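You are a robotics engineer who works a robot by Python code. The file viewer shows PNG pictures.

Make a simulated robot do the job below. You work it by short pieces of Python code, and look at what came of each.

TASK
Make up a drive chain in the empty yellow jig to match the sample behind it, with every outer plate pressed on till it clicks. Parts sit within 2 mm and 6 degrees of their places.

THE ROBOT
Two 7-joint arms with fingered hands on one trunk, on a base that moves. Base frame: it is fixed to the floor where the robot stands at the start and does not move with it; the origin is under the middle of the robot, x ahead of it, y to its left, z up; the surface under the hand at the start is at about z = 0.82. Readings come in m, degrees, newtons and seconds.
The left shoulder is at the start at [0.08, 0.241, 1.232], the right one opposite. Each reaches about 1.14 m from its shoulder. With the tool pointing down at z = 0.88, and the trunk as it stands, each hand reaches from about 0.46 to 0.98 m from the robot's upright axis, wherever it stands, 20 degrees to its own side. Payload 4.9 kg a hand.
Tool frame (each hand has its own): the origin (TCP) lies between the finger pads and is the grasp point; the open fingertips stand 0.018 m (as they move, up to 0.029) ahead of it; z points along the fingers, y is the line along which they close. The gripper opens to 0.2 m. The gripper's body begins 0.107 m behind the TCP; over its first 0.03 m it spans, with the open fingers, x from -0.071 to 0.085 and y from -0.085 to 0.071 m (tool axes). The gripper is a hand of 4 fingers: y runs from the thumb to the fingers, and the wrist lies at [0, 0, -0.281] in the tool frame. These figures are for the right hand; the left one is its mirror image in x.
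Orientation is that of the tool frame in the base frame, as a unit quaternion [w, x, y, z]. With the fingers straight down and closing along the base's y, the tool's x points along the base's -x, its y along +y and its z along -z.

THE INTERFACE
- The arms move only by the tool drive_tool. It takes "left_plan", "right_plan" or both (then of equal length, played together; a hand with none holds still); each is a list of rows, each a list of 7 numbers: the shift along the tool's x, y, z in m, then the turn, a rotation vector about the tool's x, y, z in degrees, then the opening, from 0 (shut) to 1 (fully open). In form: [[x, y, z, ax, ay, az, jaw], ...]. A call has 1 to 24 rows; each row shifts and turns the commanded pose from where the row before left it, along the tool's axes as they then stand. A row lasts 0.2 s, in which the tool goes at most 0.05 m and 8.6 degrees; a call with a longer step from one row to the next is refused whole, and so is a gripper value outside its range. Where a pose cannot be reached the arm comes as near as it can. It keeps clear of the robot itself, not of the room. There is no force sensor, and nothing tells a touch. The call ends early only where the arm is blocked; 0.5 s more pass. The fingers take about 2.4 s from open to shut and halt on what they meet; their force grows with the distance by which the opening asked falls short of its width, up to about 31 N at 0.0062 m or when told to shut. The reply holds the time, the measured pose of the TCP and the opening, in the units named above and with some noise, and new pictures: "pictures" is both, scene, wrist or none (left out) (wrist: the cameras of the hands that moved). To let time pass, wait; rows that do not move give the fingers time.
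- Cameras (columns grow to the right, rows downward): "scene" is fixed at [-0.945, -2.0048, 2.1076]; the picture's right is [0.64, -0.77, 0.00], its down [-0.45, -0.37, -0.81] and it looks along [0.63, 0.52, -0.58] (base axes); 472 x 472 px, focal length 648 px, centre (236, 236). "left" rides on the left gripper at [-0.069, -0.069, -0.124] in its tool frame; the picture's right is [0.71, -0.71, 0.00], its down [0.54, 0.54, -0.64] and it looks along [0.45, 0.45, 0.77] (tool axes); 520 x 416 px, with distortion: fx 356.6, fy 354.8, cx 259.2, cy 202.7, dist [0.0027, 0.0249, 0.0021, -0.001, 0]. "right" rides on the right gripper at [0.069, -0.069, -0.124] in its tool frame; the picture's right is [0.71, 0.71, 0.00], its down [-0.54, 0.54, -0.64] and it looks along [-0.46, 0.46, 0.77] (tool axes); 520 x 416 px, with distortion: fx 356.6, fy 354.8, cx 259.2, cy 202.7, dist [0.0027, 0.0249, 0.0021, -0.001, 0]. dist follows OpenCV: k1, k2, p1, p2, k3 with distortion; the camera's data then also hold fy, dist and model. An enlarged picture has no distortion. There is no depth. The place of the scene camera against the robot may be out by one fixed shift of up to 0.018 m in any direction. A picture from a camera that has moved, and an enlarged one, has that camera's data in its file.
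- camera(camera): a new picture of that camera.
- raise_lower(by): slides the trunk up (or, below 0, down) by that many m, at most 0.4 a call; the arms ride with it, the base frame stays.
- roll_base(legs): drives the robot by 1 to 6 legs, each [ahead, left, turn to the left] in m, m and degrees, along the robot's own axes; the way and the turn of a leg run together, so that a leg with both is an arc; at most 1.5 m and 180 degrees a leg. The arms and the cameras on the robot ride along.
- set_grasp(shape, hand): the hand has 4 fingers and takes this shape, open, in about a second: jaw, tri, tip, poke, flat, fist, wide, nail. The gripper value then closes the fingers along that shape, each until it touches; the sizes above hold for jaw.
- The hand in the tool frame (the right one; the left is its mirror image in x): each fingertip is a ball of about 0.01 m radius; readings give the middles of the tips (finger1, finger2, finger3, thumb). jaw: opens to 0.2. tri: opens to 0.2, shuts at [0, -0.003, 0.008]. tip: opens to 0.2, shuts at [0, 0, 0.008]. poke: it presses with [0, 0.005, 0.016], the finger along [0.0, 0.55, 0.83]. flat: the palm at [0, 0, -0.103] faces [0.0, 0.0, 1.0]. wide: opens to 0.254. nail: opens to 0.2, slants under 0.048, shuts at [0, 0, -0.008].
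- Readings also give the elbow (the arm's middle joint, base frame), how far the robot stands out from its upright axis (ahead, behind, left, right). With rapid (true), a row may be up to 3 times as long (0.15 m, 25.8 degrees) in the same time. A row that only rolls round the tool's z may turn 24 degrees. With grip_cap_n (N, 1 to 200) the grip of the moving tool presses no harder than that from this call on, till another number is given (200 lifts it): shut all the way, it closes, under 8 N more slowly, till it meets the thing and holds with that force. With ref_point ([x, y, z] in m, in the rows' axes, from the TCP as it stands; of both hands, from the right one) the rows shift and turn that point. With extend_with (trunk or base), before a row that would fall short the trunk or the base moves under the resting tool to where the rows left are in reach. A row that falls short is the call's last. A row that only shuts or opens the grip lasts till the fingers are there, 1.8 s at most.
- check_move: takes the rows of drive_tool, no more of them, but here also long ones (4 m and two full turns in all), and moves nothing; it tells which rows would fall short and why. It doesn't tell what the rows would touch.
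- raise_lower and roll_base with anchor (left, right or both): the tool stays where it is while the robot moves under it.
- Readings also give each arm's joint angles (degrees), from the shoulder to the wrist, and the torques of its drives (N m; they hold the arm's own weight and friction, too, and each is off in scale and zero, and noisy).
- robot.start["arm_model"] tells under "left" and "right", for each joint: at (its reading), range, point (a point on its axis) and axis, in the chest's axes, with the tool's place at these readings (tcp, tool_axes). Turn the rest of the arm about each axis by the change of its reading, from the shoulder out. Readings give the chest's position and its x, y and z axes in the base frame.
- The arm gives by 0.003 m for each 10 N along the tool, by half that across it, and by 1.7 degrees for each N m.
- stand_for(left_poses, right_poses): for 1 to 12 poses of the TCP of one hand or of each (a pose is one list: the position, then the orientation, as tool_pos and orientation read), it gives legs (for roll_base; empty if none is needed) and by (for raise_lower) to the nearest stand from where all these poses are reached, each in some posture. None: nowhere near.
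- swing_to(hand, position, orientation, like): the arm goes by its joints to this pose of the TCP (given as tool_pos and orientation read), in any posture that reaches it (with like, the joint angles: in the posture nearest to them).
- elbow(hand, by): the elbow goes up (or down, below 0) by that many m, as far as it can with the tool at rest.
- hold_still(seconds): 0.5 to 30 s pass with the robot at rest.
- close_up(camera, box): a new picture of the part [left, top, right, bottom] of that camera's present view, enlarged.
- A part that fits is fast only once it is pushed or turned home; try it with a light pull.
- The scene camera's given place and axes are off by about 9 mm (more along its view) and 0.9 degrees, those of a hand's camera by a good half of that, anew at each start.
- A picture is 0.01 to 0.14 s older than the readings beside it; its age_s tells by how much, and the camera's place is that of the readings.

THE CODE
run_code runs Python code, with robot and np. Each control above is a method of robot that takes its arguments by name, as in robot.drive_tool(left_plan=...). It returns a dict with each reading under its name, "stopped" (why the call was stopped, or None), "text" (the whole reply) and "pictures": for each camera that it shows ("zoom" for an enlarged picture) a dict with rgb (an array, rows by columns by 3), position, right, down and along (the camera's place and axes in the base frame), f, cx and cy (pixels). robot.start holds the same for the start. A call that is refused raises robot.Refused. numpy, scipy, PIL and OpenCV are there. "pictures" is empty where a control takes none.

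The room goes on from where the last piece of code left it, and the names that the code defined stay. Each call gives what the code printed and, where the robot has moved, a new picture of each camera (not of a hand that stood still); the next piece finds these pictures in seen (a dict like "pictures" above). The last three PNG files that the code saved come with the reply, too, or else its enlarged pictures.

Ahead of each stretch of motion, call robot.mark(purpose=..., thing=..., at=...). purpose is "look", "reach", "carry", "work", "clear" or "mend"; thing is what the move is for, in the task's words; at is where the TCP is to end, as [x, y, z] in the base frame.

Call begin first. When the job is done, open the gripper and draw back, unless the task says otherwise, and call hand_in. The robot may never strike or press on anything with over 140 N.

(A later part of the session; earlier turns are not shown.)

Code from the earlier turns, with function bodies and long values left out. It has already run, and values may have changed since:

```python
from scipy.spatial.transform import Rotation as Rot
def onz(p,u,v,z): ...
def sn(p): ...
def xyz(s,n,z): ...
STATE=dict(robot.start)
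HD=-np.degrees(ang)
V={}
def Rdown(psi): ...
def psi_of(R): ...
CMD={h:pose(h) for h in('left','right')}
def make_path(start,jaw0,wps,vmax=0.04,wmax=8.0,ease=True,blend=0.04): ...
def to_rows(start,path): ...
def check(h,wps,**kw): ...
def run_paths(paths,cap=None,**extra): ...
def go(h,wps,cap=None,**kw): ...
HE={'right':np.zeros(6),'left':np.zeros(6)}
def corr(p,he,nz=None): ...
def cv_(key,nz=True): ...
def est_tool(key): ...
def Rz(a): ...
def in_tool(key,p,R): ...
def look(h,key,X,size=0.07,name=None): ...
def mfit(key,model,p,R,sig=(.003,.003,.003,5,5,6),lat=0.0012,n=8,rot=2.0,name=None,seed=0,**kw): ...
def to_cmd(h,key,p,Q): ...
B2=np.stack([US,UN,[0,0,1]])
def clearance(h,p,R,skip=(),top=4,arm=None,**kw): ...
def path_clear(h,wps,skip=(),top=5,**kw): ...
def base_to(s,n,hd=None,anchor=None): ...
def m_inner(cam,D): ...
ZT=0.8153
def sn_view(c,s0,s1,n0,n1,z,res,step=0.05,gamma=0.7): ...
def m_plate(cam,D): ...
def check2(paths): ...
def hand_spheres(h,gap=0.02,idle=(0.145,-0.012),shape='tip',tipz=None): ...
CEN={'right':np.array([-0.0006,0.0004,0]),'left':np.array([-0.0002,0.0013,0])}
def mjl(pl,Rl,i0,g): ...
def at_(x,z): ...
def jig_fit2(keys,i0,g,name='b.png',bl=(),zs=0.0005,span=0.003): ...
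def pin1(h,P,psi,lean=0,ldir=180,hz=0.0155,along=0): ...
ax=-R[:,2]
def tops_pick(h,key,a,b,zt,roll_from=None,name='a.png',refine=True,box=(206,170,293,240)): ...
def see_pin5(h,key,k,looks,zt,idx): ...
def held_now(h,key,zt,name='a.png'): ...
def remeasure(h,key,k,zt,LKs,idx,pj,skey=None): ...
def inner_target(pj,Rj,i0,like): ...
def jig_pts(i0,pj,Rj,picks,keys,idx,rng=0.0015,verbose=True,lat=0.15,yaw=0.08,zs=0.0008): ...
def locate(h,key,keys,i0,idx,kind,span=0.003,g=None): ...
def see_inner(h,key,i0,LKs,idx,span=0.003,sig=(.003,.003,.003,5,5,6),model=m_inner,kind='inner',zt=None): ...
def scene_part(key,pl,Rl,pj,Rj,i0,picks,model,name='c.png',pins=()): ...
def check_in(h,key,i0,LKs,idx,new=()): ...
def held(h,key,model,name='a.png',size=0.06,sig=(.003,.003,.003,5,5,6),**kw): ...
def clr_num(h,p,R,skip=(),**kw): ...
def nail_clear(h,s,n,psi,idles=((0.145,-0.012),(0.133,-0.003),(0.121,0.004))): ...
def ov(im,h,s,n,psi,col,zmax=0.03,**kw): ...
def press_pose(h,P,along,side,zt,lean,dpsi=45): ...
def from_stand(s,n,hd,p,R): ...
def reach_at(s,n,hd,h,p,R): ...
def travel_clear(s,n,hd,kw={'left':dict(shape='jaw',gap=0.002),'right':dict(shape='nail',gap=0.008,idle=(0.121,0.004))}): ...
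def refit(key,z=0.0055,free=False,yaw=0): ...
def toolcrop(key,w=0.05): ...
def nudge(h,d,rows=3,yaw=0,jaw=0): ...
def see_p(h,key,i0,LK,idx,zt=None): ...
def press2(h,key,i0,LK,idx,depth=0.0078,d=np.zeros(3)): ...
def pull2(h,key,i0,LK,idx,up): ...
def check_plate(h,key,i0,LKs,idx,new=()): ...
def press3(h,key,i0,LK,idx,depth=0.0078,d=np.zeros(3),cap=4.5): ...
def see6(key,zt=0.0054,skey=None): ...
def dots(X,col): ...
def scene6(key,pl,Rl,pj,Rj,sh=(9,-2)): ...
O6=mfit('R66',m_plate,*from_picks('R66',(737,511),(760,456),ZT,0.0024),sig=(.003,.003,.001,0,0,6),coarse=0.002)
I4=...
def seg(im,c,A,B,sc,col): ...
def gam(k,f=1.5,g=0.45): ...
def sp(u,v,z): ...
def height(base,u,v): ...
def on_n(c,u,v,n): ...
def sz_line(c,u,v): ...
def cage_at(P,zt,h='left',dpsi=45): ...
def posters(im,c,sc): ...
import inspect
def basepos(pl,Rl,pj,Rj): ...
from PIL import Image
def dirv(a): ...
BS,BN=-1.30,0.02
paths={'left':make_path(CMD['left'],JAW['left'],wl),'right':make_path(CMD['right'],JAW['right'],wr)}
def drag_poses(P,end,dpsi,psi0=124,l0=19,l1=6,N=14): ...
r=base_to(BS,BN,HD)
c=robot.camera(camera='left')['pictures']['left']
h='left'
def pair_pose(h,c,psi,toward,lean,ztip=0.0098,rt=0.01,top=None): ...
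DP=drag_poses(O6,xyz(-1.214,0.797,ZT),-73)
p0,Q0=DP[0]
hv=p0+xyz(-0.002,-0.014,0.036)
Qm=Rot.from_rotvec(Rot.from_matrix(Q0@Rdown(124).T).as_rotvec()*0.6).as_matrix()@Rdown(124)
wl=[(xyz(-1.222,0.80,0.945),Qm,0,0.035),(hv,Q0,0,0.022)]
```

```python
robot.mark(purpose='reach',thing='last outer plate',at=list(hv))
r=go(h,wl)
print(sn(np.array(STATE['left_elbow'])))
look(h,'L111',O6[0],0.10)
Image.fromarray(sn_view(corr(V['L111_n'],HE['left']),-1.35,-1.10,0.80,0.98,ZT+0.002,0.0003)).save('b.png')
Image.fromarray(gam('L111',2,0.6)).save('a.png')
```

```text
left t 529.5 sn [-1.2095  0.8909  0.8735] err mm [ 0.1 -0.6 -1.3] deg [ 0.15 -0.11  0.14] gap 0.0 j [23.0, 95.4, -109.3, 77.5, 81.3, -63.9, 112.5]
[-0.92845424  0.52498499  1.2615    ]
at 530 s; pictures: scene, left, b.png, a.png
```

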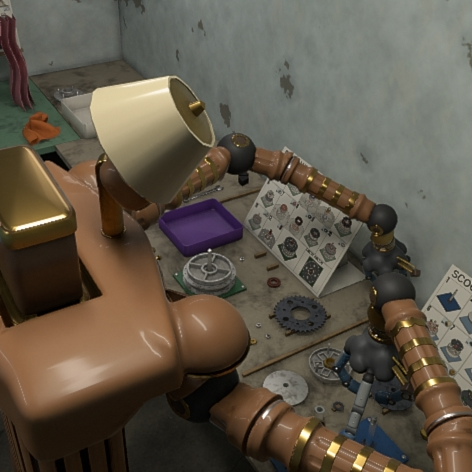

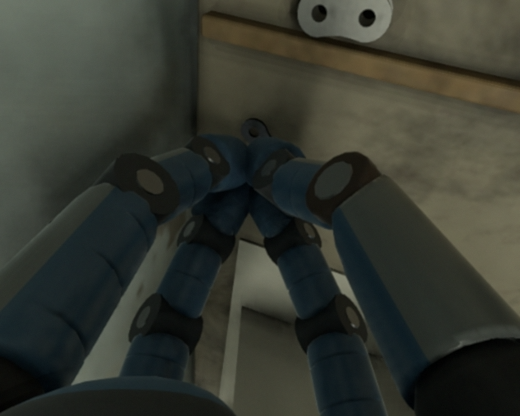

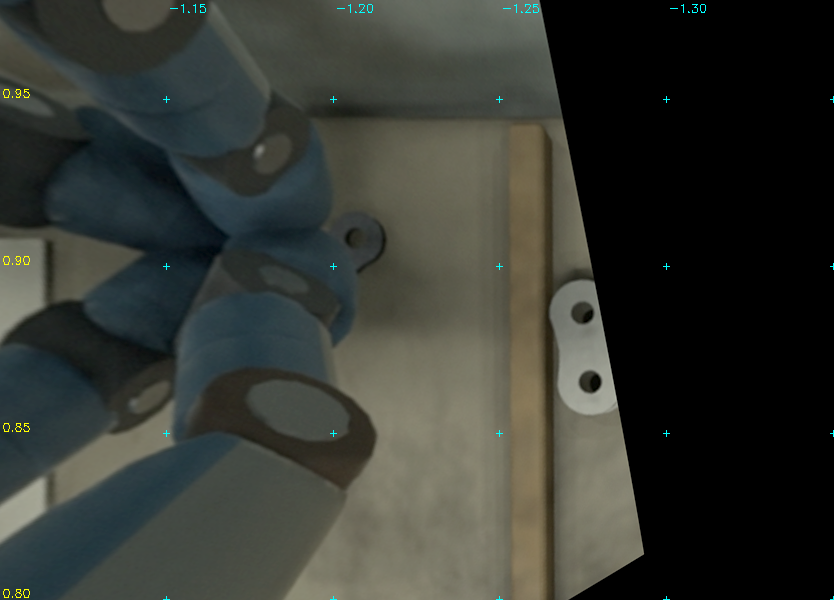

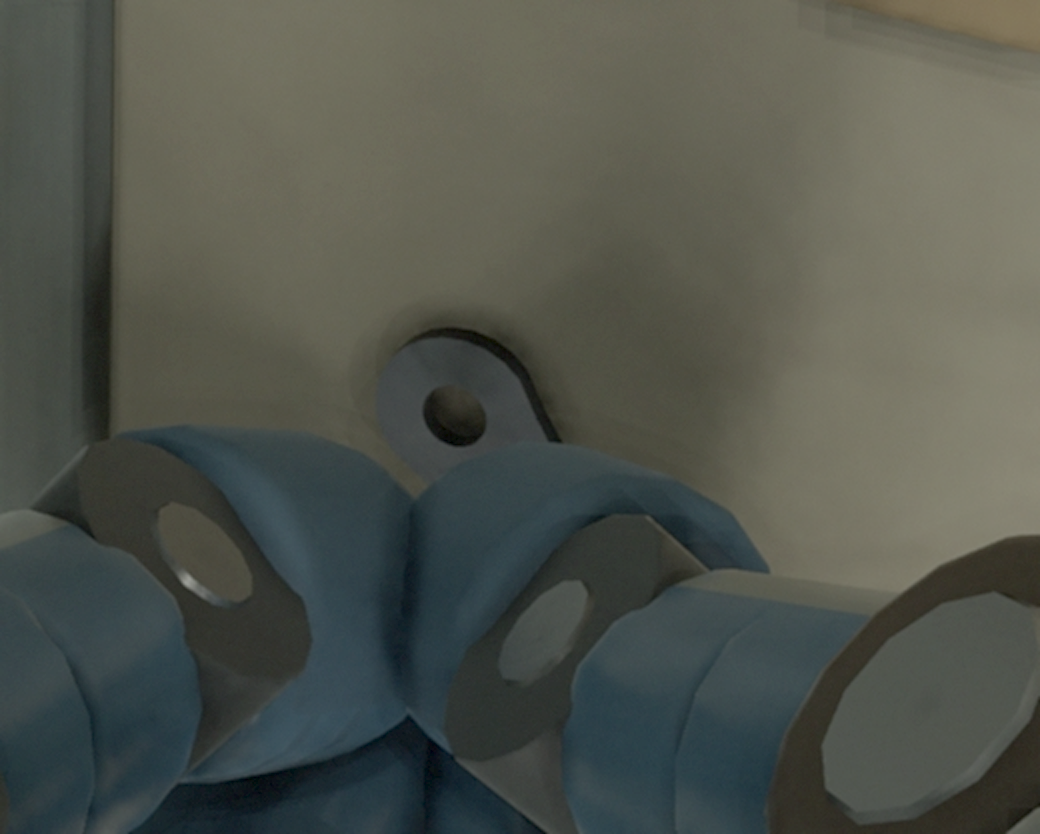

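```python
look(h,'L111p',xyz(-1.207,0.909,ZT),0.05)
look(h,'L111i',xyz(-1.278,0.876,ZT+0.008),0.06)
Pi=mfit('L111i',m_inner,xyz(-1.278,0.876,ZT),I4[1],sig=(.004,.004,.004,0,0,5),name='b.png',coarse=0.003)
Pp=mfit('L111p',m_plate,xyz(-1.2005,0.9023,ZT),O6[1],sig=(.003,.003,.003,0,0,2),name='a.png',coarse=0.002)
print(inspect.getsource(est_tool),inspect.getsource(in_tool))
t,E=est_tool('L111p');print(sn(t),sn(CMD[h][0]))
```

```text
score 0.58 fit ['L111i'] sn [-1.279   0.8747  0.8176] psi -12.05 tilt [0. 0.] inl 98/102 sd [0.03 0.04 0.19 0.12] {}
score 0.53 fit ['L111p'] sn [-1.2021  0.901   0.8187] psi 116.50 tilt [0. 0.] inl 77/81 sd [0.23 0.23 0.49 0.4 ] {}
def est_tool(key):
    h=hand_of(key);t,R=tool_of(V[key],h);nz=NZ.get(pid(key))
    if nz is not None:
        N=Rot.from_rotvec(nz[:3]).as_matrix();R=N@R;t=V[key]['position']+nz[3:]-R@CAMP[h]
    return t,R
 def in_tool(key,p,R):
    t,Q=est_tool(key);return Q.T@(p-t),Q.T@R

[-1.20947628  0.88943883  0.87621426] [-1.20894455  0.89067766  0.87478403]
at 530 s; pictures: b.png, a.png
```

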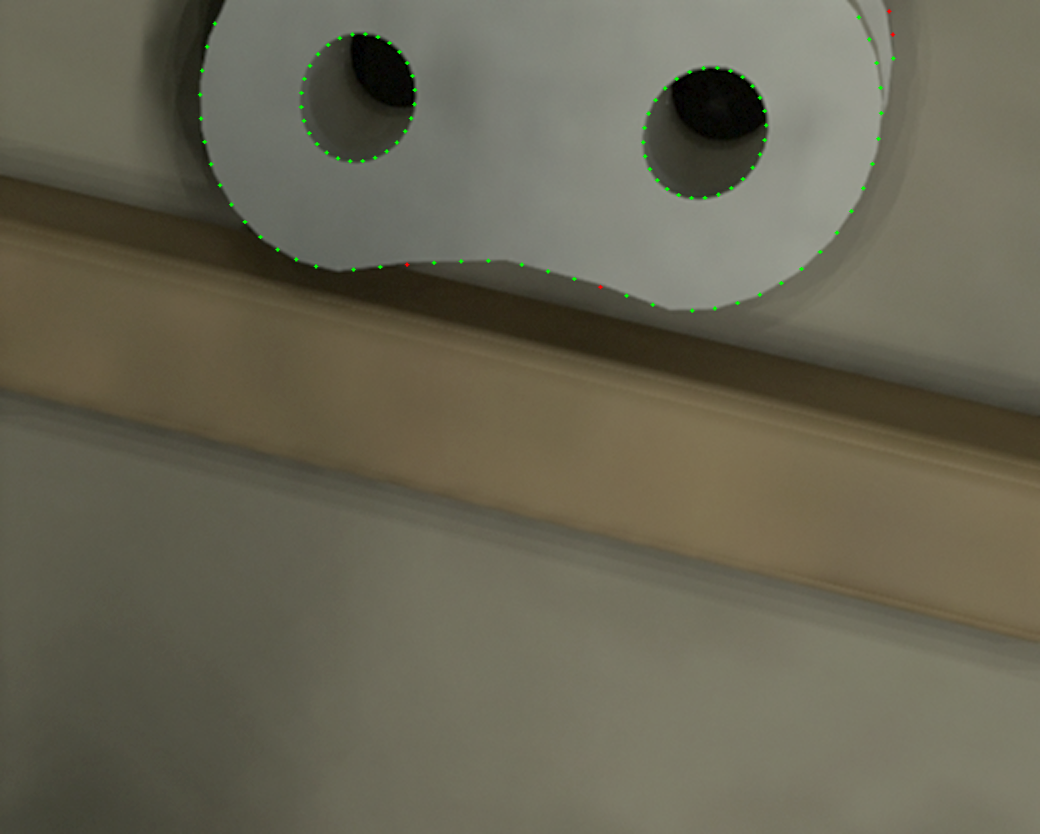

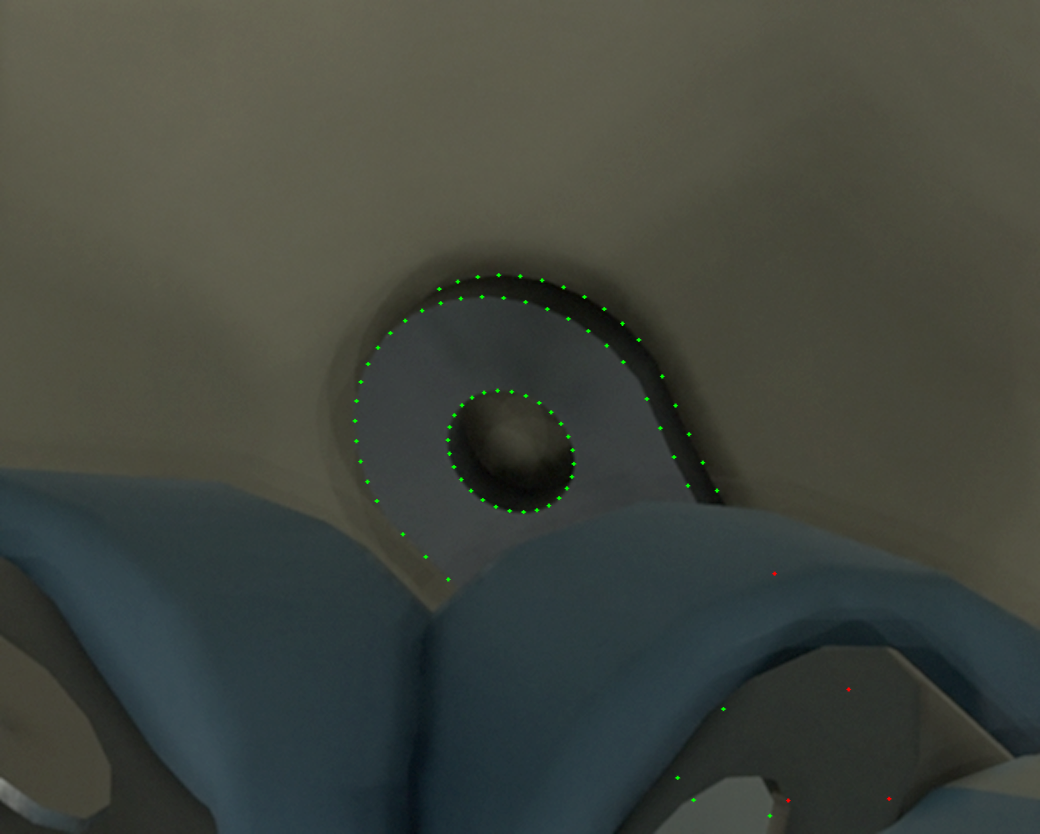

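```python
c=corr(V['L111_n'],HE['left'])
print([np.round(sn(onz(cv_('L111'),np.array([[u,v]]),0.8185)[0] if False else onz(cv_('L111'),(u,v),0.8185)),4) for u,v in ((58,20),(56,200))])
P6o=(Pp[0].copy(),Pp[1].copy());ztab=0.8185
ax=P6o[1][:,0]*np.sign(P6o[1][:,0]@dirv(135))
for psi in (117,121,124):
  for lean in (19,22,25):
    for al in (0,0.002):
        p,Q=pair_pose(h,P6o[0]+ax*al+dirv(180)*0.001,psi,180,-lean,top=ztab+0.0021)
        C,rr=hand_spheres(h,shape='jaw',gap=0.002);X=(C@Q.T+p)@B2.T;k=np.argmax(X[:,1]+rr)
        tips=np.array(STATE['left_fingertips'])@Q.T+p;tp_=(tips-P6o[0])@P6o[1]
        lo=np.argsort(tp_[:,2])[:2]
        print(psi,lean,al,'wall %.1f'%((0.944-X[k,1]-rr[k])*1e3),np.round(C[k],3),np.round(tp_[lo]*1e3,1).tolist())
```

```text
Traceback (most recent call last):
  File "code390", line 2, in <module>
    print([np.round(sn(onz(cv_('L111'),np.array([[u,v]]),0.8185)[0] if False else onz(cv_('L111'),(u,v),0.8185)),4) for u,v in ((58,20),(56,200))])
                                                                                  ~~~^^^^^^^^^^^^^^^^^^^^^^^^^^
TypeError: onz() missing 1 required positional argument: 'z'
at 530 s; pictures: none, as the robot has not moved
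```

```python
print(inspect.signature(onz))
print([np.round(sn(onz(cv_('L111'),u,v,0.8185)),4) for u,v in ((58,20),(56,200))])
P6o=(Pp[0].copy(),Pp[1].copy());ztab=0.8185
ax=P6o[1][:,0]*np.sign(P6o[1][:,0]@dirv(135))
for psi in (117,121,124):
  for lean in (19,22,25):
    for al in (0,0.002):
        p,Q=pair_pose(h,P6o[0]+ax*al+dirv(180)*0.001,psi,180,-lean,top=ztab+0.0021)
        C,rr=hand_spheres(h,shape='jaw',gap=0.002);X=(C@Q.T+p)@B2.T;k=np.argmax(X[:,1]+rr)
        tips=np.array(STATE['left_fingertips'])@Q.T+p;tp_=(tips-P6o[0])@P6o[1]
        lo=np.argsort(tp_[:,2])[:2]
        print(psi,lean,al,'wall %.1f'%((0.944-X[k,1]-rr[k])*1e3),np.round(C[k],3),np.round(tp_[lo]*1e3,1).tolist())
```

```text
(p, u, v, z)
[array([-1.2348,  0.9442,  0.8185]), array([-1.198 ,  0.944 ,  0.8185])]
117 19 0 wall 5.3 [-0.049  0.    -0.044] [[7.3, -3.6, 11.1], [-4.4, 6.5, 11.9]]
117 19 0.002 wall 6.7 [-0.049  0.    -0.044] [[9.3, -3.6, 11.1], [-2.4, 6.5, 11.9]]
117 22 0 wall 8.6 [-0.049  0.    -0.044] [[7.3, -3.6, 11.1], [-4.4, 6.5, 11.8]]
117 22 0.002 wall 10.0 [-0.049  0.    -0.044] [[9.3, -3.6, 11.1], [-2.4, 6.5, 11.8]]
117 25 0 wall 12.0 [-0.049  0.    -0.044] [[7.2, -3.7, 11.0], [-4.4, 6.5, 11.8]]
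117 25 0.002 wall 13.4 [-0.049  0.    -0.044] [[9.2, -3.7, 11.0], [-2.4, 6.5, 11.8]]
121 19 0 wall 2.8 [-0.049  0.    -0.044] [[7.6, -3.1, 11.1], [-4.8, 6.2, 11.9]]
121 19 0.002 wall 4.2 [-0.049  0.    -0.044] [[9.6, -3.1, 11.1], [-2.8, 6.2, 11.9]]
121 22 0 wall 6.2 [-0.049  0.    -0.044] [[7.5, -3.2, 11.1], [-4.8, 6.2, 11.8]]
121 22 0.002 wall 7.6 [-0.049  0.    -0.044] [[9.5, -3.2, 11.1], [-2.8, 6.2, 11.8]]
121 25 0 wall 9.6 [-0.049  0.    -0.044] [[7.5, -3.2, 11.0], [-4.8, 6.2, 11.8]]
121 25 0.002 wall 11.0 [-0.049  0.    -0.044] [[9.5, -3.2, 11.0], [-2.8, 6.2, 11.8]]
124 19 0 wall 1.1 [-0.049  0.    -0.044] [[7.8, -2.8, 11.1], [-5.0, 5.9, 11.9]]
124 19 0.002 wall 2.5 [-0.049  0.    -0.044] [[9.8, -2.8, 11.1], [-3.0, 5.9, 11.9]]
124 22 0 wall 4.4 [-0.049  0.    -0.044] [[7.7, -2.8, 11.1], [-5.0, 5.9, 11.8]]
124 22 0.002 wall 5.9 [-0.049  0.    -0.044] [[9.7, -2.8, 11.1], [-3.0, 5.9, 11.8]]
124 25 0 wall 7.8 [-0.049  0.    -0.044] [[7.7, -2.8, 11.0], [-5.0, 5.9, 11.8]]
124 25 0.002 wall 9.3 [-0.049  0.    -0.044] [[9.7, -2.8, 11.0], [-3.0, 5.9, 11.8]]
at 530 s; pictures: none, as the robot has not moved
```

```python
TIPS=np.array(STATE['left_fingertips']);print(TIPS)
def pair2(c,psi,lean,ztop,pair):
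    Q0=Rdown(psi);a,b=TIPS[list(pair)];m=(a+b)/2;e=Q0@(m-TIPS.mean(0));e[2]=0;e/=np.linalg.norm(e)
    Q=Rot.from_rotvec(np.cross([0,0,1],e)*np.radians(lean)).as_matrix()@Q0
    d=Q@(a-b);dh=d*[1,1,0];Q=Rot.from_rotvec(np.cross(d,dh)/np.linalg.norm(d)/np.linalg.norm(dh)*0.5).as_matrix()@Q
    return np.r_[c[:2],ztop+0.01]-Q@m,Q,e
pair=tuple(np.argsort(-(TIPS@Rdown(124).T)@dirv(180))[:2]);print(pair)
L0,L1=25,6
def drag2(P,end,dpsi,ztop,psi0=124,N=16):
    out=[]
    for u in np.linspace(0,1,N+1):
        ur=np.clip((u-0.3)/0.7,0,1);ul=np.clip((u-0.03)/0.5,0,1);lean=L0+(L1-L0)*ul;psi=psi0+dpsi*ur
        _,_,e=pair2(P[0],psi,lean,ztop,pair)
        c=P[0]+(end-P[0])*u+e*np.radians(lean-(L0+L1)/2)*0.01
        out.append(pair2(c,psi,lean,ztop,pair)[:2])
    return out
endv=xyz(-1.209,0.796,ztab)
DP=drag2(P6o,endv,-74,ztab+0.0021-0.0018)
for p,Q in DP[::2]:
    C,rr=hand_spheres(h,shape='jaw',gap=0.002);X=(C@Q.T+p)@B2.T
    print(np.round(sn(p),3),round(psi_of(Q)),'wall %.1f'%((0.944-(X[:,1]+rr).max())*1e3),clearance(h,p+xyz(-0.005,0.002,-0.003),Q,shape='jaw',gap=0.002,skip=('wall',)))
p,Q=DP[0];print(np.round(((TIPS@Q.T+p)-P6o[0])@P6o[1]*1e3,1))
DC=[to_cmd(h,'L111p',p,Q) for p,Q in DP]
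p,Q=DC[0];pc,Qc=CMD[h]
path=make_path(CMD[h],0,[(p+xyz(0,-0.003,0.012),Q,0,0.012),(p,Q,0,0.004)])
print(len(path),check2({h:path+[(a,b_,0) for a,b_ in DC]}))
robot.mark(purpose='reach',thing='last outer plate',at=list(p))
r=run_paths({h:path});print(r['left_fingertips'],r['left_joint torques'])
look(h,'L112',P6o[0],0.07)
Image.fromarray(gam('L112',2,0.6)).save('a.png')
```

```text
[[-0.0103  0.0009  0.0097]
 [ 0.0009  0.0112  0.0103]
 [ 0.0118  0.0002  0.01  ]
 [ 0.0001 -0.0099  0.0096]]
(np.int64(2), np.int64(3))
[-1.203  0.902  0.841] 121 wall 7.1 table -4 strip2 19 poster 45 foot 57
[-1.204  0.89   0.841] 122 wall 15.5 table -4 strip2 21 poster 43 foot 59
[-1.204  0.879  0.84 ] 123 wall 22.6 table -4 strip2 22 poster 41 foot 62
[-1.206  0.868  0.84 ] 115 wall 33.9 table -4 strip2 25 poster 33 foot 60
[-1.208  0.856  0.839] 103 wall 34.9 table -4 strip2 22 poster 27 foot 58
[-1.211  0.842  0.839] 89 wall 42.6 table -4 strip2 18 poster 23 foot 57
[-1.213  0.828  0.839] 76 wall 54.3 table -4 strip2 15 poster 19 foot 57
[-1.215  0.813  0.839] 63 wall 68.7 table -4 strip2 14 poster 18 rubber3 49
[-1.217  0.798  0.839] 50 wall 85.4 table -4 strip2 13 poster 20 rubber3 44
[[-13.6  -5.2  16.5]
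 [ -1.3 -14.2  16.1]
 [  7.4  -3.    9.9]
 [ -5.4   5.7  10.3]]
7 every row is in reach
left fingertips at the last pose, as now bent (base frame): [[0.371, -1.418, 0.829], [0.386, -1.415, 0.829], [0.385, -1.399, 0.827], [0.37, -1.402, 0.827]]
left t 531.2 sn [-1.2039  0.9025  0.846 ] err mm [-1.4 -0.9  6.6] deg [-0.15  0.08 -0.06] gap 0.0 j [22.3, 93.8, -113.0, 78.4, 72.6, -59.9, 118.1]
[[-0.0103, 0.0009, 0.0097], [0.0002, 0.0104, 0.0097], [0.0112, 0.0017, 0.0088], [0.0001, -0.0085, 0.0087]] [0.11, 28.95, 10.92, -1.74, -0.17, 0.18, -0.07]
at 531 s; pictures: scene, left, a.png
```

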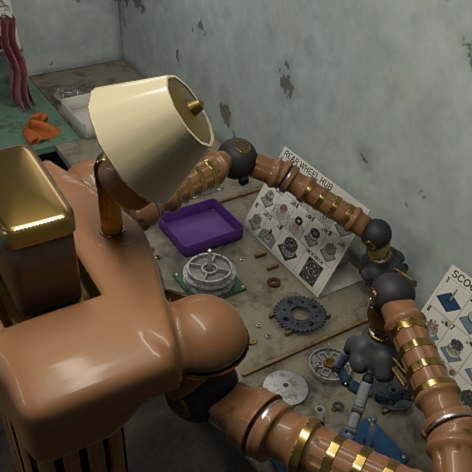

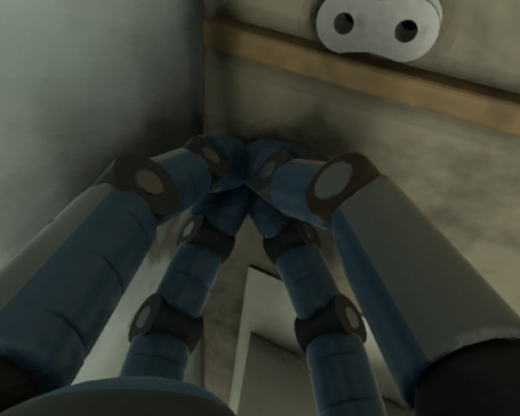

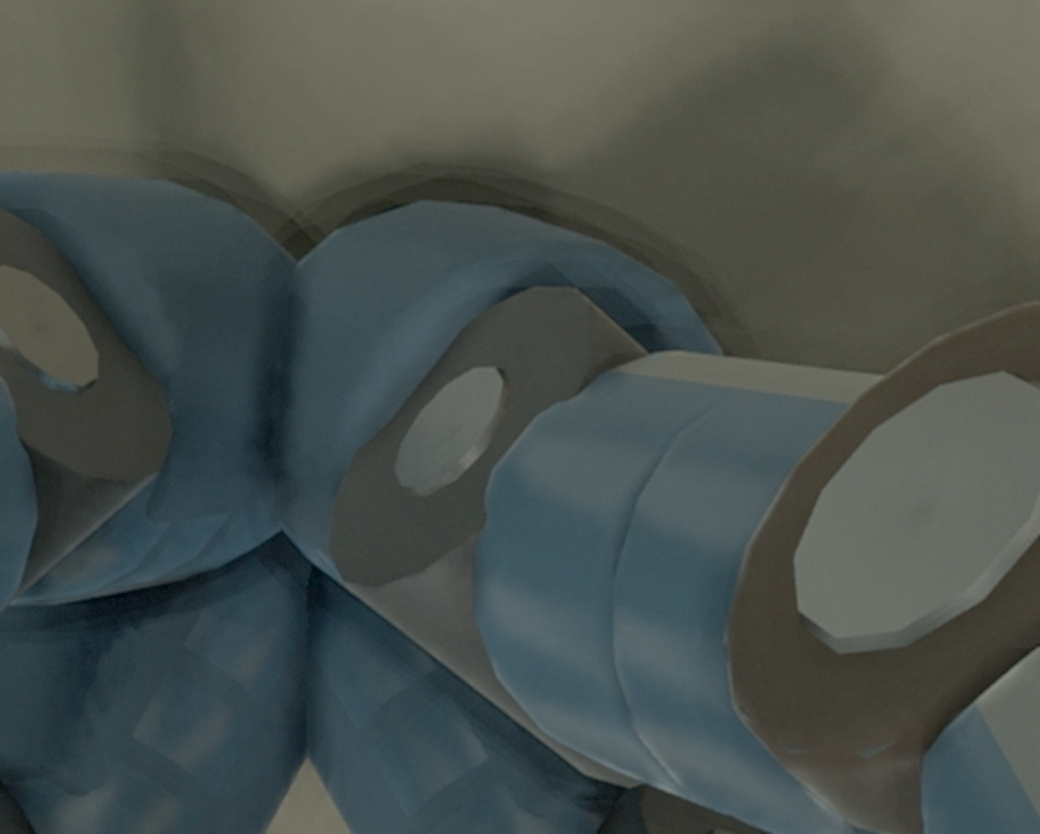

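```python
look(h,'L112i',Pi[0]+[0,0,0.008],0.06)
Pi2=mfit('L112i',m_inner,Pi[0],Pi[1],sig=(.004,.004,.004,0,0,3),name='b.png',coarse=0.003)
t,E=est_tool('L112i');t1,E1=est_tool('L111i')
tt=t-(Pi2[0]-Pi[0]);print('tool in the first view frame',sn(tt),'planned',sn(DP[0][0]))
tips=np.array(STATE['left_fingertips'])
print(np.round(((tips@E.T+tt)-P6o[0])@P6o[1]*1e3,1))
print(sn(P6o[1][:,0]),sn(P6o[1][:,1]))
c=robot.close_up(camera='scene',box=[345,245,425,325])['pictures']['zoom'];Image.fromarray(c['rgb']).resize((944,944)).save('a.png')
```

```text
score 0.59 fit ['L112i'] sn [-1.278   0.8751  0.8173] psi -12.00 tilt [0. 0.] inl 103/107 sd [0.03 0.04 0.15 0.13] {}
tool in the first view frame [-1.2036078   0.90194321  0.8465867 ] planned [-1.2031049   0.90224794  0.84087702]
[[-13.8  -4.6  22.2]
 [ -2.1 -12.7  22.3]
 [  7.2  -3.4  17.3]
 [ -5.1   5.3  17.3]]
[ 0.7093982  -0.70480791  0.        ] [-0.70480791 -0.7093982   0.        ]
at 531 s; pictures: b.png, a.png
```

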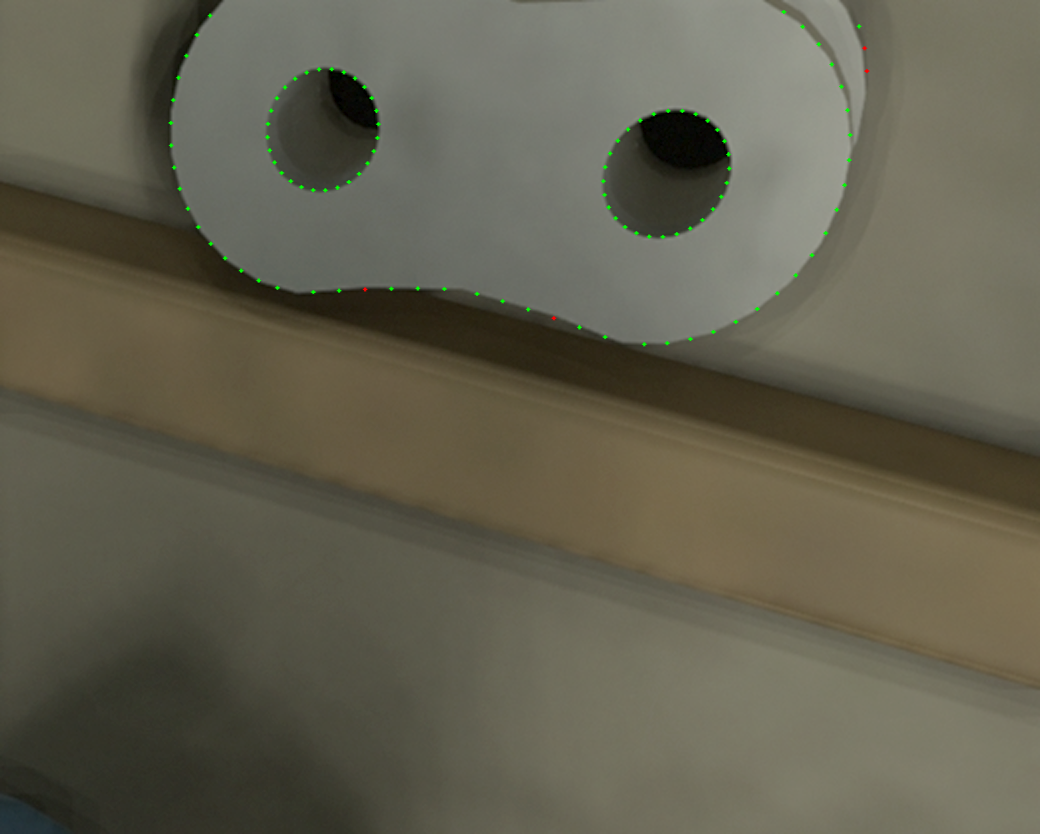

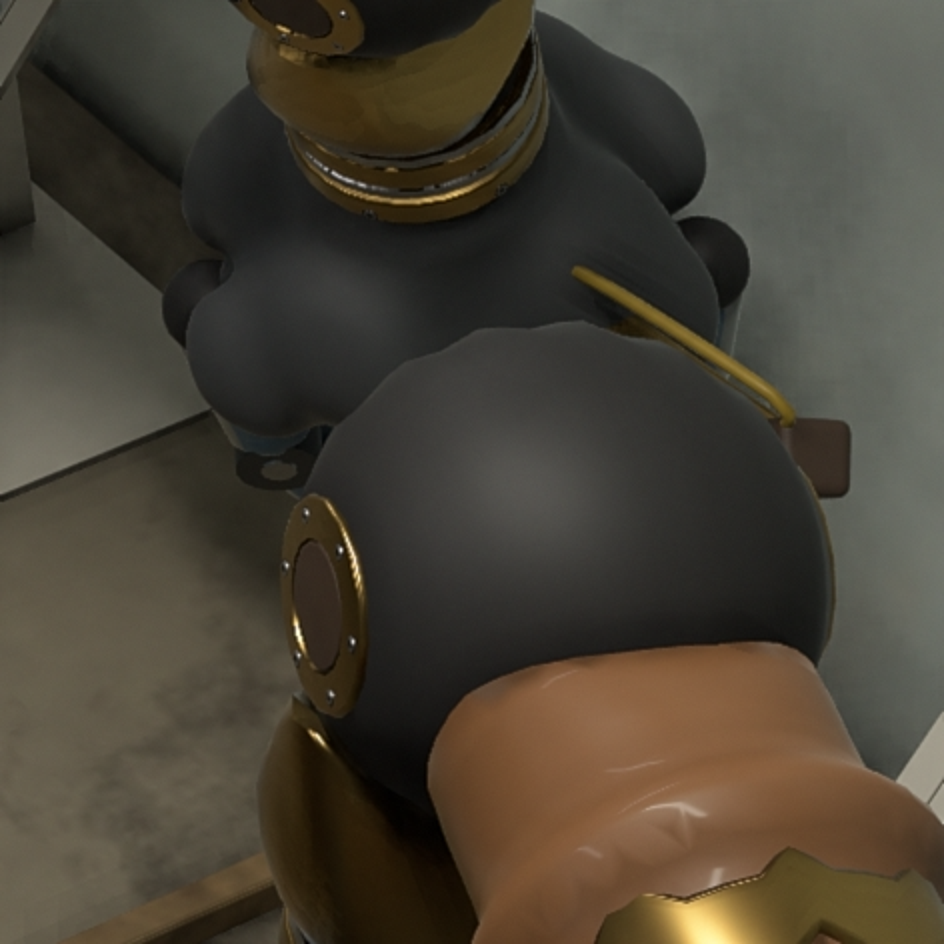

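```python
mt=(tips[2]+tips[3])/2;et=mt-TIPS.mean(0);et[2]=0;et/=np.linalg.norm(et)
mc=mt+et*0.006+[0,0,0.007]          # middle of the two contact corners, tool frame
M0=tt+E@mc;print('corner centres over table mm',(M0[2]-ztab)*1e3,np.round((M0-P6o[0])@P6o[1]*1e3,1))
DP=[];N=18
for u in np.linspace(0,1,N+1)[1:]:
    s_=u*u*(3-2*u)*0.35+u*0.65
    ur=np.clip((s_-0.3)/0.7,0,1);ul=np.clip((s_-0.05)/0.5,0,1);lean=L0+(7-L0)*ul;psi=124-74*ur
    _,Q,e=pair2(P6o[0],psi,lean,0,pair)
    off=Rz(-74*ur)@((M0-P6o[0])*[1,1,0])+e*np.radians(lean-L0)*0.0065
    M=P6o[0]*[1,1,0]+(endv-P6o[0])*[1,1,0]*s_+off+[0,0,M0[2]-0.0028]
    DP.append((M-Q@mc,Q))
for p,Q in DP[::3]+[DP[-1]]:
    C,rr=hand_spheres(h,shape='jaw',gap=0.002);X=(C@Q.T+p)@B2.T
    print(np.round(sn(p),4),round(psi_of(Q)),'wall %.1f'%((0.944-(X[:,1]+rr).max())*1e3),clearance(h,p+xyz(-0.005,0.002,-0.003),Q,shape='jaw',gap=0.002,skip=('wall',)))
DC=[to_cmd(h,'L111p',p,Q) for p,Q in DP]
path=[(CMD[h][0]+[0,0,0.0025],CMD[h][1],0)]+[(a,b_,0) for a,b_ in DC]
print(np.round(sn(path[0][0]),4),np.round(sn(path[1][0]),4),np.round(sn(path[-1][0]),4))
print(check2({h:path}))
robot.mark(purpose='work',thing='slide the last outer plate away from the wall',at=list(path[-1][0]))
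r=run_paths({h:path[:10]});print(r['left_fingertips'],r['left_joint torques'])
look(h,'L113',P6o[0]+(endv-P6o[0])*0.4,0.16)
Image.fromarray(gam('L113',2,0.6)).save('a.png')
```

```text
corner centres over table mm 8.670822833927062 [3.3 2.3 8.4]
[-1.2039  0.8978  0.8438] 121 wall 11.5 table -1 strip2 21 poster 44 foot 60
[-1.2046  0.8843  0.8433] 122 wall 20.4 table -1 strip2 23 poster 42 foot 62
[-1.2062  0.8679  0.8425] 116 wall 35.3 table -1 strip2 25 poster 33 foot 61
[-1.2103  0.8492  0.8415] 96 wall 38.6 table -2 strip2 20 poster 24 foot 59
[-1.2139  0.8275  0.8415] 76 wall 55.4 table -2 strip2 16 poster 18 foot 58
[-1.2164  0.8082  0.8415] 59 wall 74.6 table -2 strip2 14 poster 17 rubber3 48
[-1.2174  0.7981  0.8415] 50 wall 86.3 table -2 strip2 14 poster 18 rubber3 46
[-1.2026  0.9035  0.8419] [-1.2034  0.899   0.8424] [-1.2169  0.7994  0.84  ]
every row is in reach
left fingertips at the last pose, as now bent (base frame): [[0.37, -1.418, 0.831], [0.385, -1.416, 0.831], [0.384, -1.401, 0.83], [0.37, -1.403, 0.83]]
left t 533.7 sn [-1.2079  0.8603  0.844 ] err mm [ 3.3 -0.7  3.7] deg [-0.13 -0.42  0.15] gap 0.0 j [23.7, 92.1, -108.0, 74.1, 90.1, -66.5, 83.5]
[[-0.0103, 0.0009, 0.0097], [0.0002, 0.0104, 0.0097], [0.0112, 0.0017, 0.0088], [0.0001, -0.0085, 0.0087]] [-0.72, 29.26, 12.26, 0.26, 0.44, 0.06, -0.09]
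at 534 s; pictures: scene, left, a.png
```

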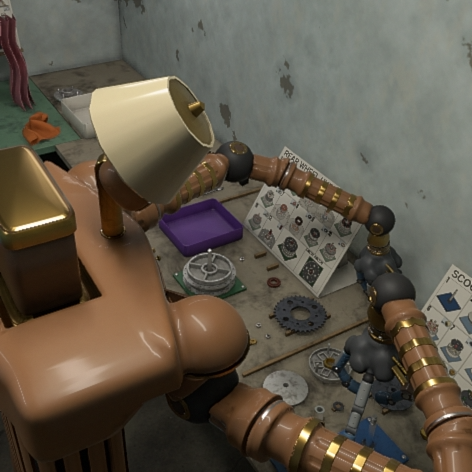

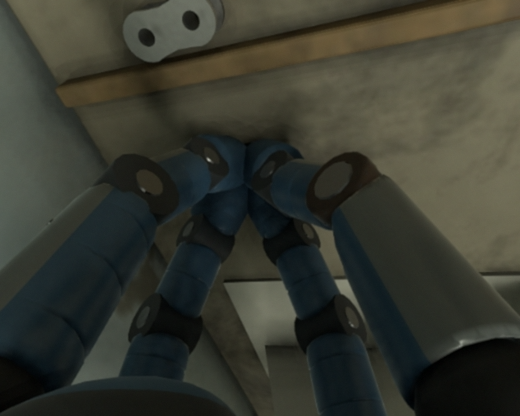

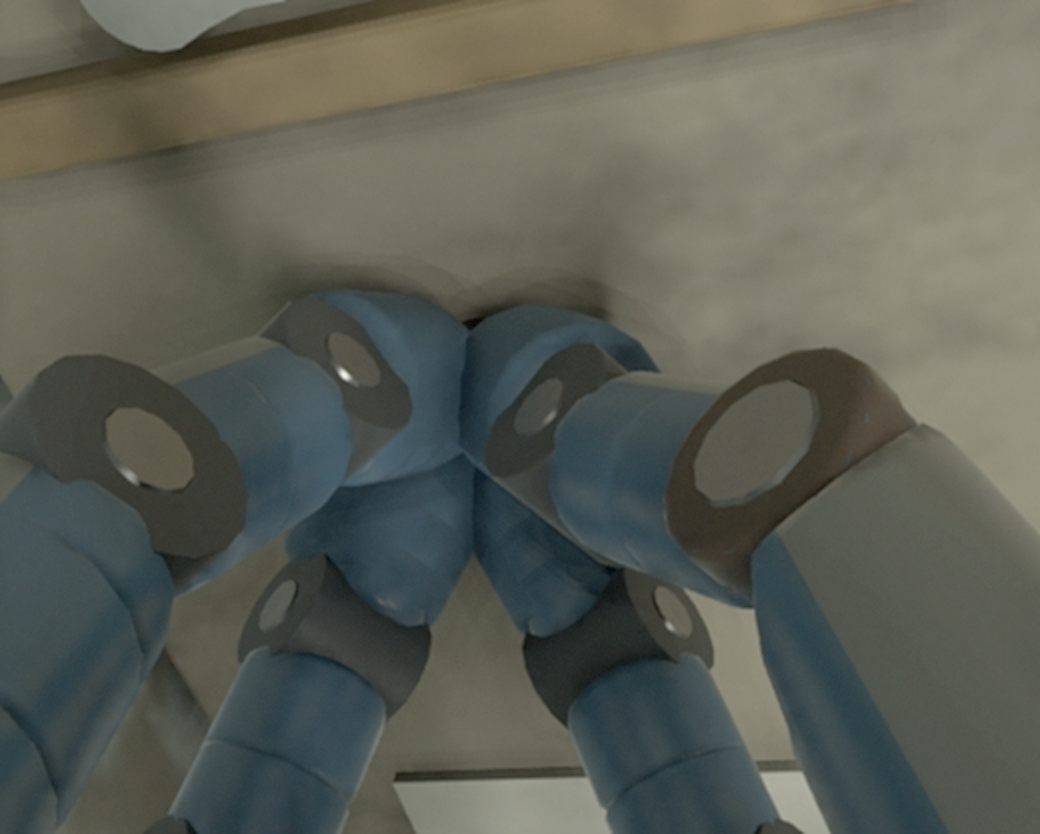

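```python
pe,Qe=path[-1][:2]
Qn=Rdown(40)
lift=make_path((pe,Qe),0,[(pe+[0,0,0.016],Qe,0,0.008),(xyz(-1.255,0.835,0.885),Qn,0.18,0.02)])
for p,Q,j in lift: print(np.round(sn(p),3),round(j,2),clearance(h,p+xyz(-0.005,0.002,0),Q,shape='jaw',gap=max(0.002,j*0.2)))
r=run_paths({h:path[10:]+[path[-1]]})
robot.mark(purpose='reach',thing='last inner link',at=list(lift[-1][0]))
r=run_paths({h:lift})
look(h,'L114',endv,0.08)
Image.fromarray(sn_view(corr(V['L114_n'],HE['left']),-1.38,-1.12,0.72,0.96,ZT+0.004,0.0003)).save('b.png')
Image.fromarray(gam('L114',2,0.6)).save('a.png')
```

```text
[-1.217  0.799  0.842] 0.0 table 2 strip2 16 poster 18 rubber3 49
[-1.217  0.799  0.849] 0.0 table 9 poster 18 strip2 18 rubber3 53
[-1.22   0.802  0.857] 0.01 table 17 strip2 20 poster 21 rubber3 56
[-1.229  0.811  0.865] 0.06 strip2 19 table 25 poster 35 rubber3 52
[-1.241  0.822  0.874] 0.11 strip2 26 table 35 rubber3 47 poster 53
[-1.251  0.831  0.882] 0.16 strip2 33 table 43 wall 43 rubber3 45
[-1.255  0.835  0.885] 0.18 strip2 36 wall 39 rubber3 46 table 46
left t 535.8 sn [-1.2169  0.8018  0.8439] err mm [ 2.4 -0.8  3.9] deg [ 0.28 -0.19  0.36] gap 0.0 j [28.4, 91.6, -105.4, 82.3, 93.9, -67.8, 32.5]
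left t 537.6 sn [-1.2556  0.8362  0.8851] err mm [ 0.9 -1.   0.1] deg [ 0.19 -0.18 -0.01] gap 0.0351 j [17.3, 93.8, -104.3, 67.3, 98.9, -78.2, 17.8]
at 538 s; pictures: scene, left, b.png, a.png
```

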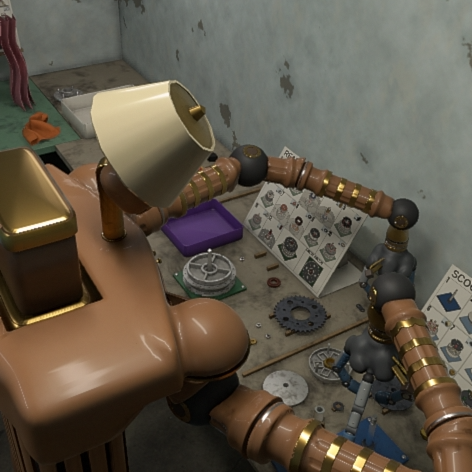

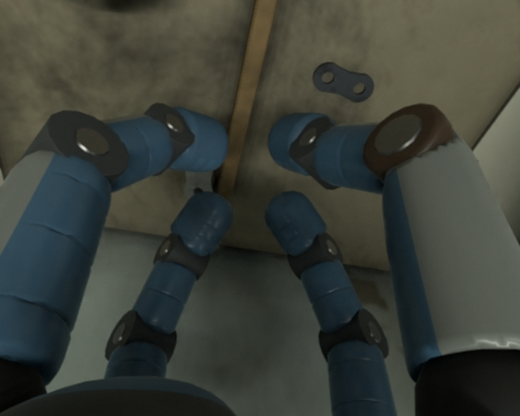

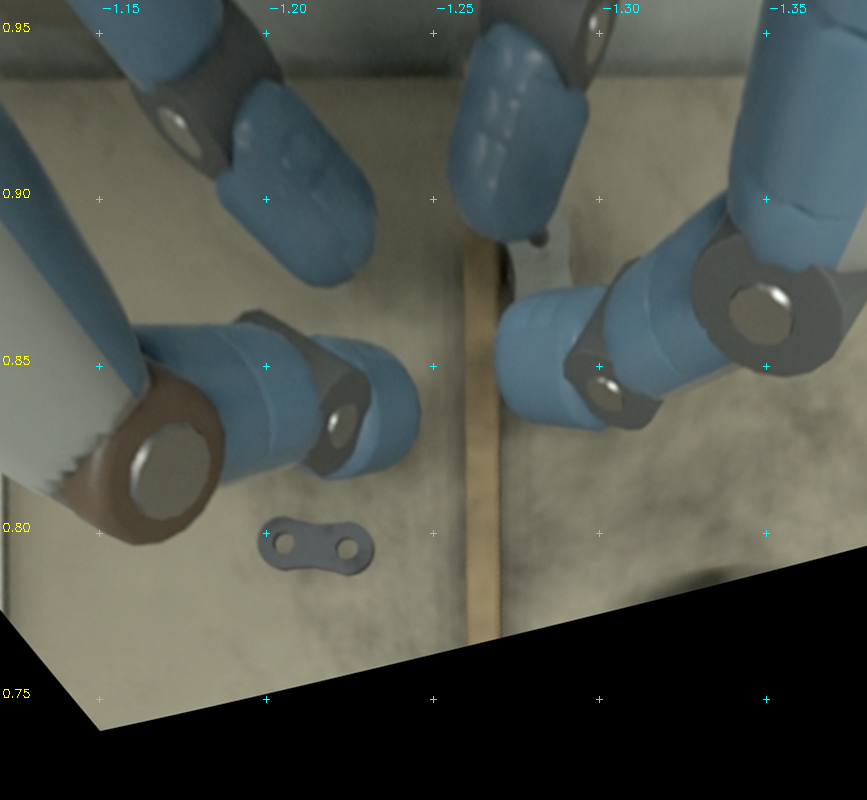

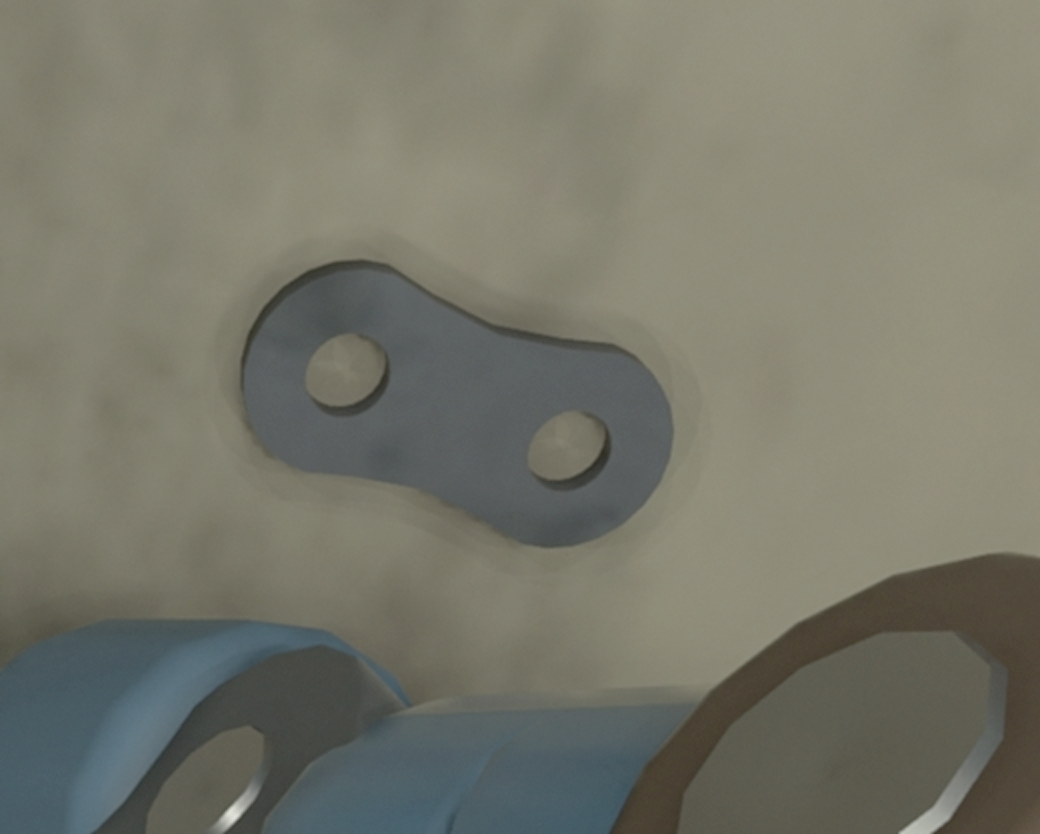

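```python
O6b=mfit('L114',m_plate,xyz(-1.215,0.796,ZT+0.002),Rz(66),sig=(.003,.003,.003,0,0,5),name='a.png',coarse=0.003)
s6,n6=sn(O6b[0])[:2]
for psi in range(210,256,4): 
    print(psi,[(round(c_[0]*1e3),c_[1]) for c_ in [nail_clear('right',s6+ds,n6+dn,psi) for ds,dn in ((0,0),(0,0.004))]],clearance('right',xyz(s6,n6,ZT+0.0052),Rdown(psi),gap=0.026,shape='nail',idle=(0.133,-0.003),top=5))
```

```text
score 0.85 fit ['L114'] sn [-1.2143  0.7966  0.8168] psi 66.96 tilt [0. 0.] inl 135/139 sd [0.11 0.06 0.26 0.13] {}
210 [(-10, 'foot'), (-10, 'foot')] foot -10 table -7 strip2 2 rubber3 20 poster 29
214 [(-16, 'foot'), (-16, 'foot')] foot -10 table -7 strip2 4 rubber3 12 sprocket 30
218 [(-17, 'foot'), (-17, 'foot')] foot -10 table -7 rubber3 4 strip2 7 sprocket 28
222 [(-17, 'foot'), (-17, 'foot')] foot -10 table -7 rubber3 -4 strip2 9 sprocket 27
226 [(-17, 'foot'), (-17, 'foot')] rubber3 -12 foot -10 table -7 strip2 12 sprocket 26
230 [(-20, 'rubber3'), (-23, 'rubber3')] rubber3 -19 foot -10 table -7 strip2 15 sprocket 24
234 [(-28, 'rubber3'), (-31, 'rubber3')] rubber3 -23 foot -10 table -7 strip2 18 sprocket 23
238 [(-34, 'rubber3'), (-33, 'rubber3')] rubber3 -26 foot -10 table -7 strip2 21 sprocket 22
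242 [(-29, 'rubber3'), (-25, 'rubber3')] rubber3 -24 foot -10 table -7 sprocket 22 poster 22
246 [(-21, 'rubber3'), (-17, 'rubber3')] rubber3 -20 foot -10 table -7 poster 20 sprocket 21
250 [(-17, 'foot'), (-17, 'foot')] rubber3 -13 foot -10 table -7 poster 16 sprocket 21
254 [(-17, 'foot'), (-17, 'foot')] foot -10 table -7 rubber3 -5 poster 13 sprocket 22
at 538 s; pictures: a.png
```

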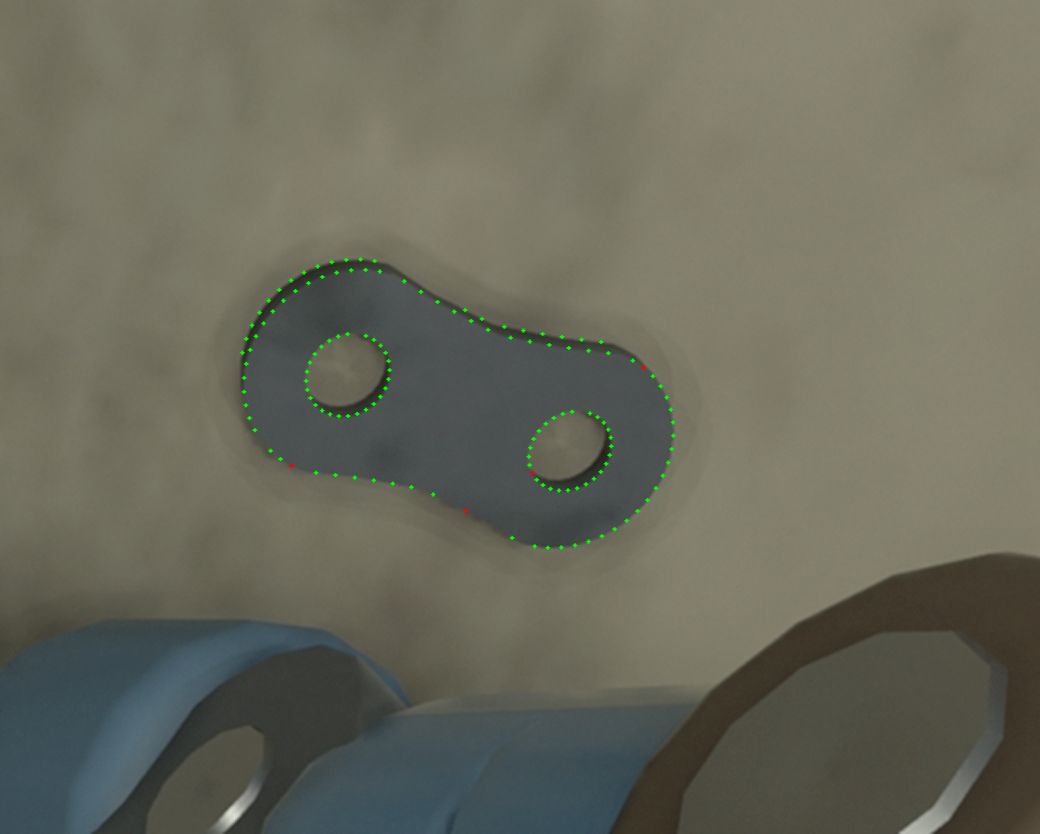

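```python
print(STATE['left_fingertips'])
Pg=(xyz(-1.282,0.871,0.8168),Pi[1])
hp,hQ=cage_at(Pg,0.052,dpsi=39)
hp=hp+xyz(0,-0.005,0)
print(sn(hp),psi_of(hQ),clearance(h,hp+xyz(0,0.008,0),hQ,shape='jaw',gap=0.036))
tp,tQ=to_cmd(h,'L114',hp,hQ)
robot.mark(purpose='reach',thing='last inner link',at=list(tp))
r=go(h,[(tp,tQ,0.18,0.014)])
look(h,'L115',Pg[0]+[0,0,0.008],0.08)
P=mfit('L115',m_inner,*Pg,sig=(.004,.004,.003,0,0,3),name='a.png',coarse=0.004)
print(np.round(in_tool('L115',*P)[0]*1e3,1))
Image.fromarray(sn_view(corr(V['L115_n'],HE['left']),-1.38,-1.20,0.78,0.96,P[0][2]+0.001,0.00025)).save('b.png')
```

```text
[[-0.0259, 0.0005, 0.0077], [0.0001, 0.0262, 0.0077], [0.0253, 0.0001, 0.0084], [-0.001, -0.0277, 0.0083]]
[-1.28115541  0.86514755  0.8688    ] 26.94885360034125 wall 12 strip2 20 table 30 rubber3 54
left t 538.9 sn [-1.2809  0.8675  0.8694] err mm [ 1.1 -1.8  1.4] deg [0.26 0.21 0.17] gap 0.0359 j [10.7, 90.6, -103.1, 55.0, 98.0, -79.8, -0.2]
score 0.88 fit ['L115'] sn [-1.2822  0.8732  0.8162] psi -11.91 tilt [0. 0.] inl 172/177 sd [0.09 0.04 0.17 0.12] {}
[ 4.   4.7 52.9]
at 539 s; pictures: scene, left, a.png, b.png
```

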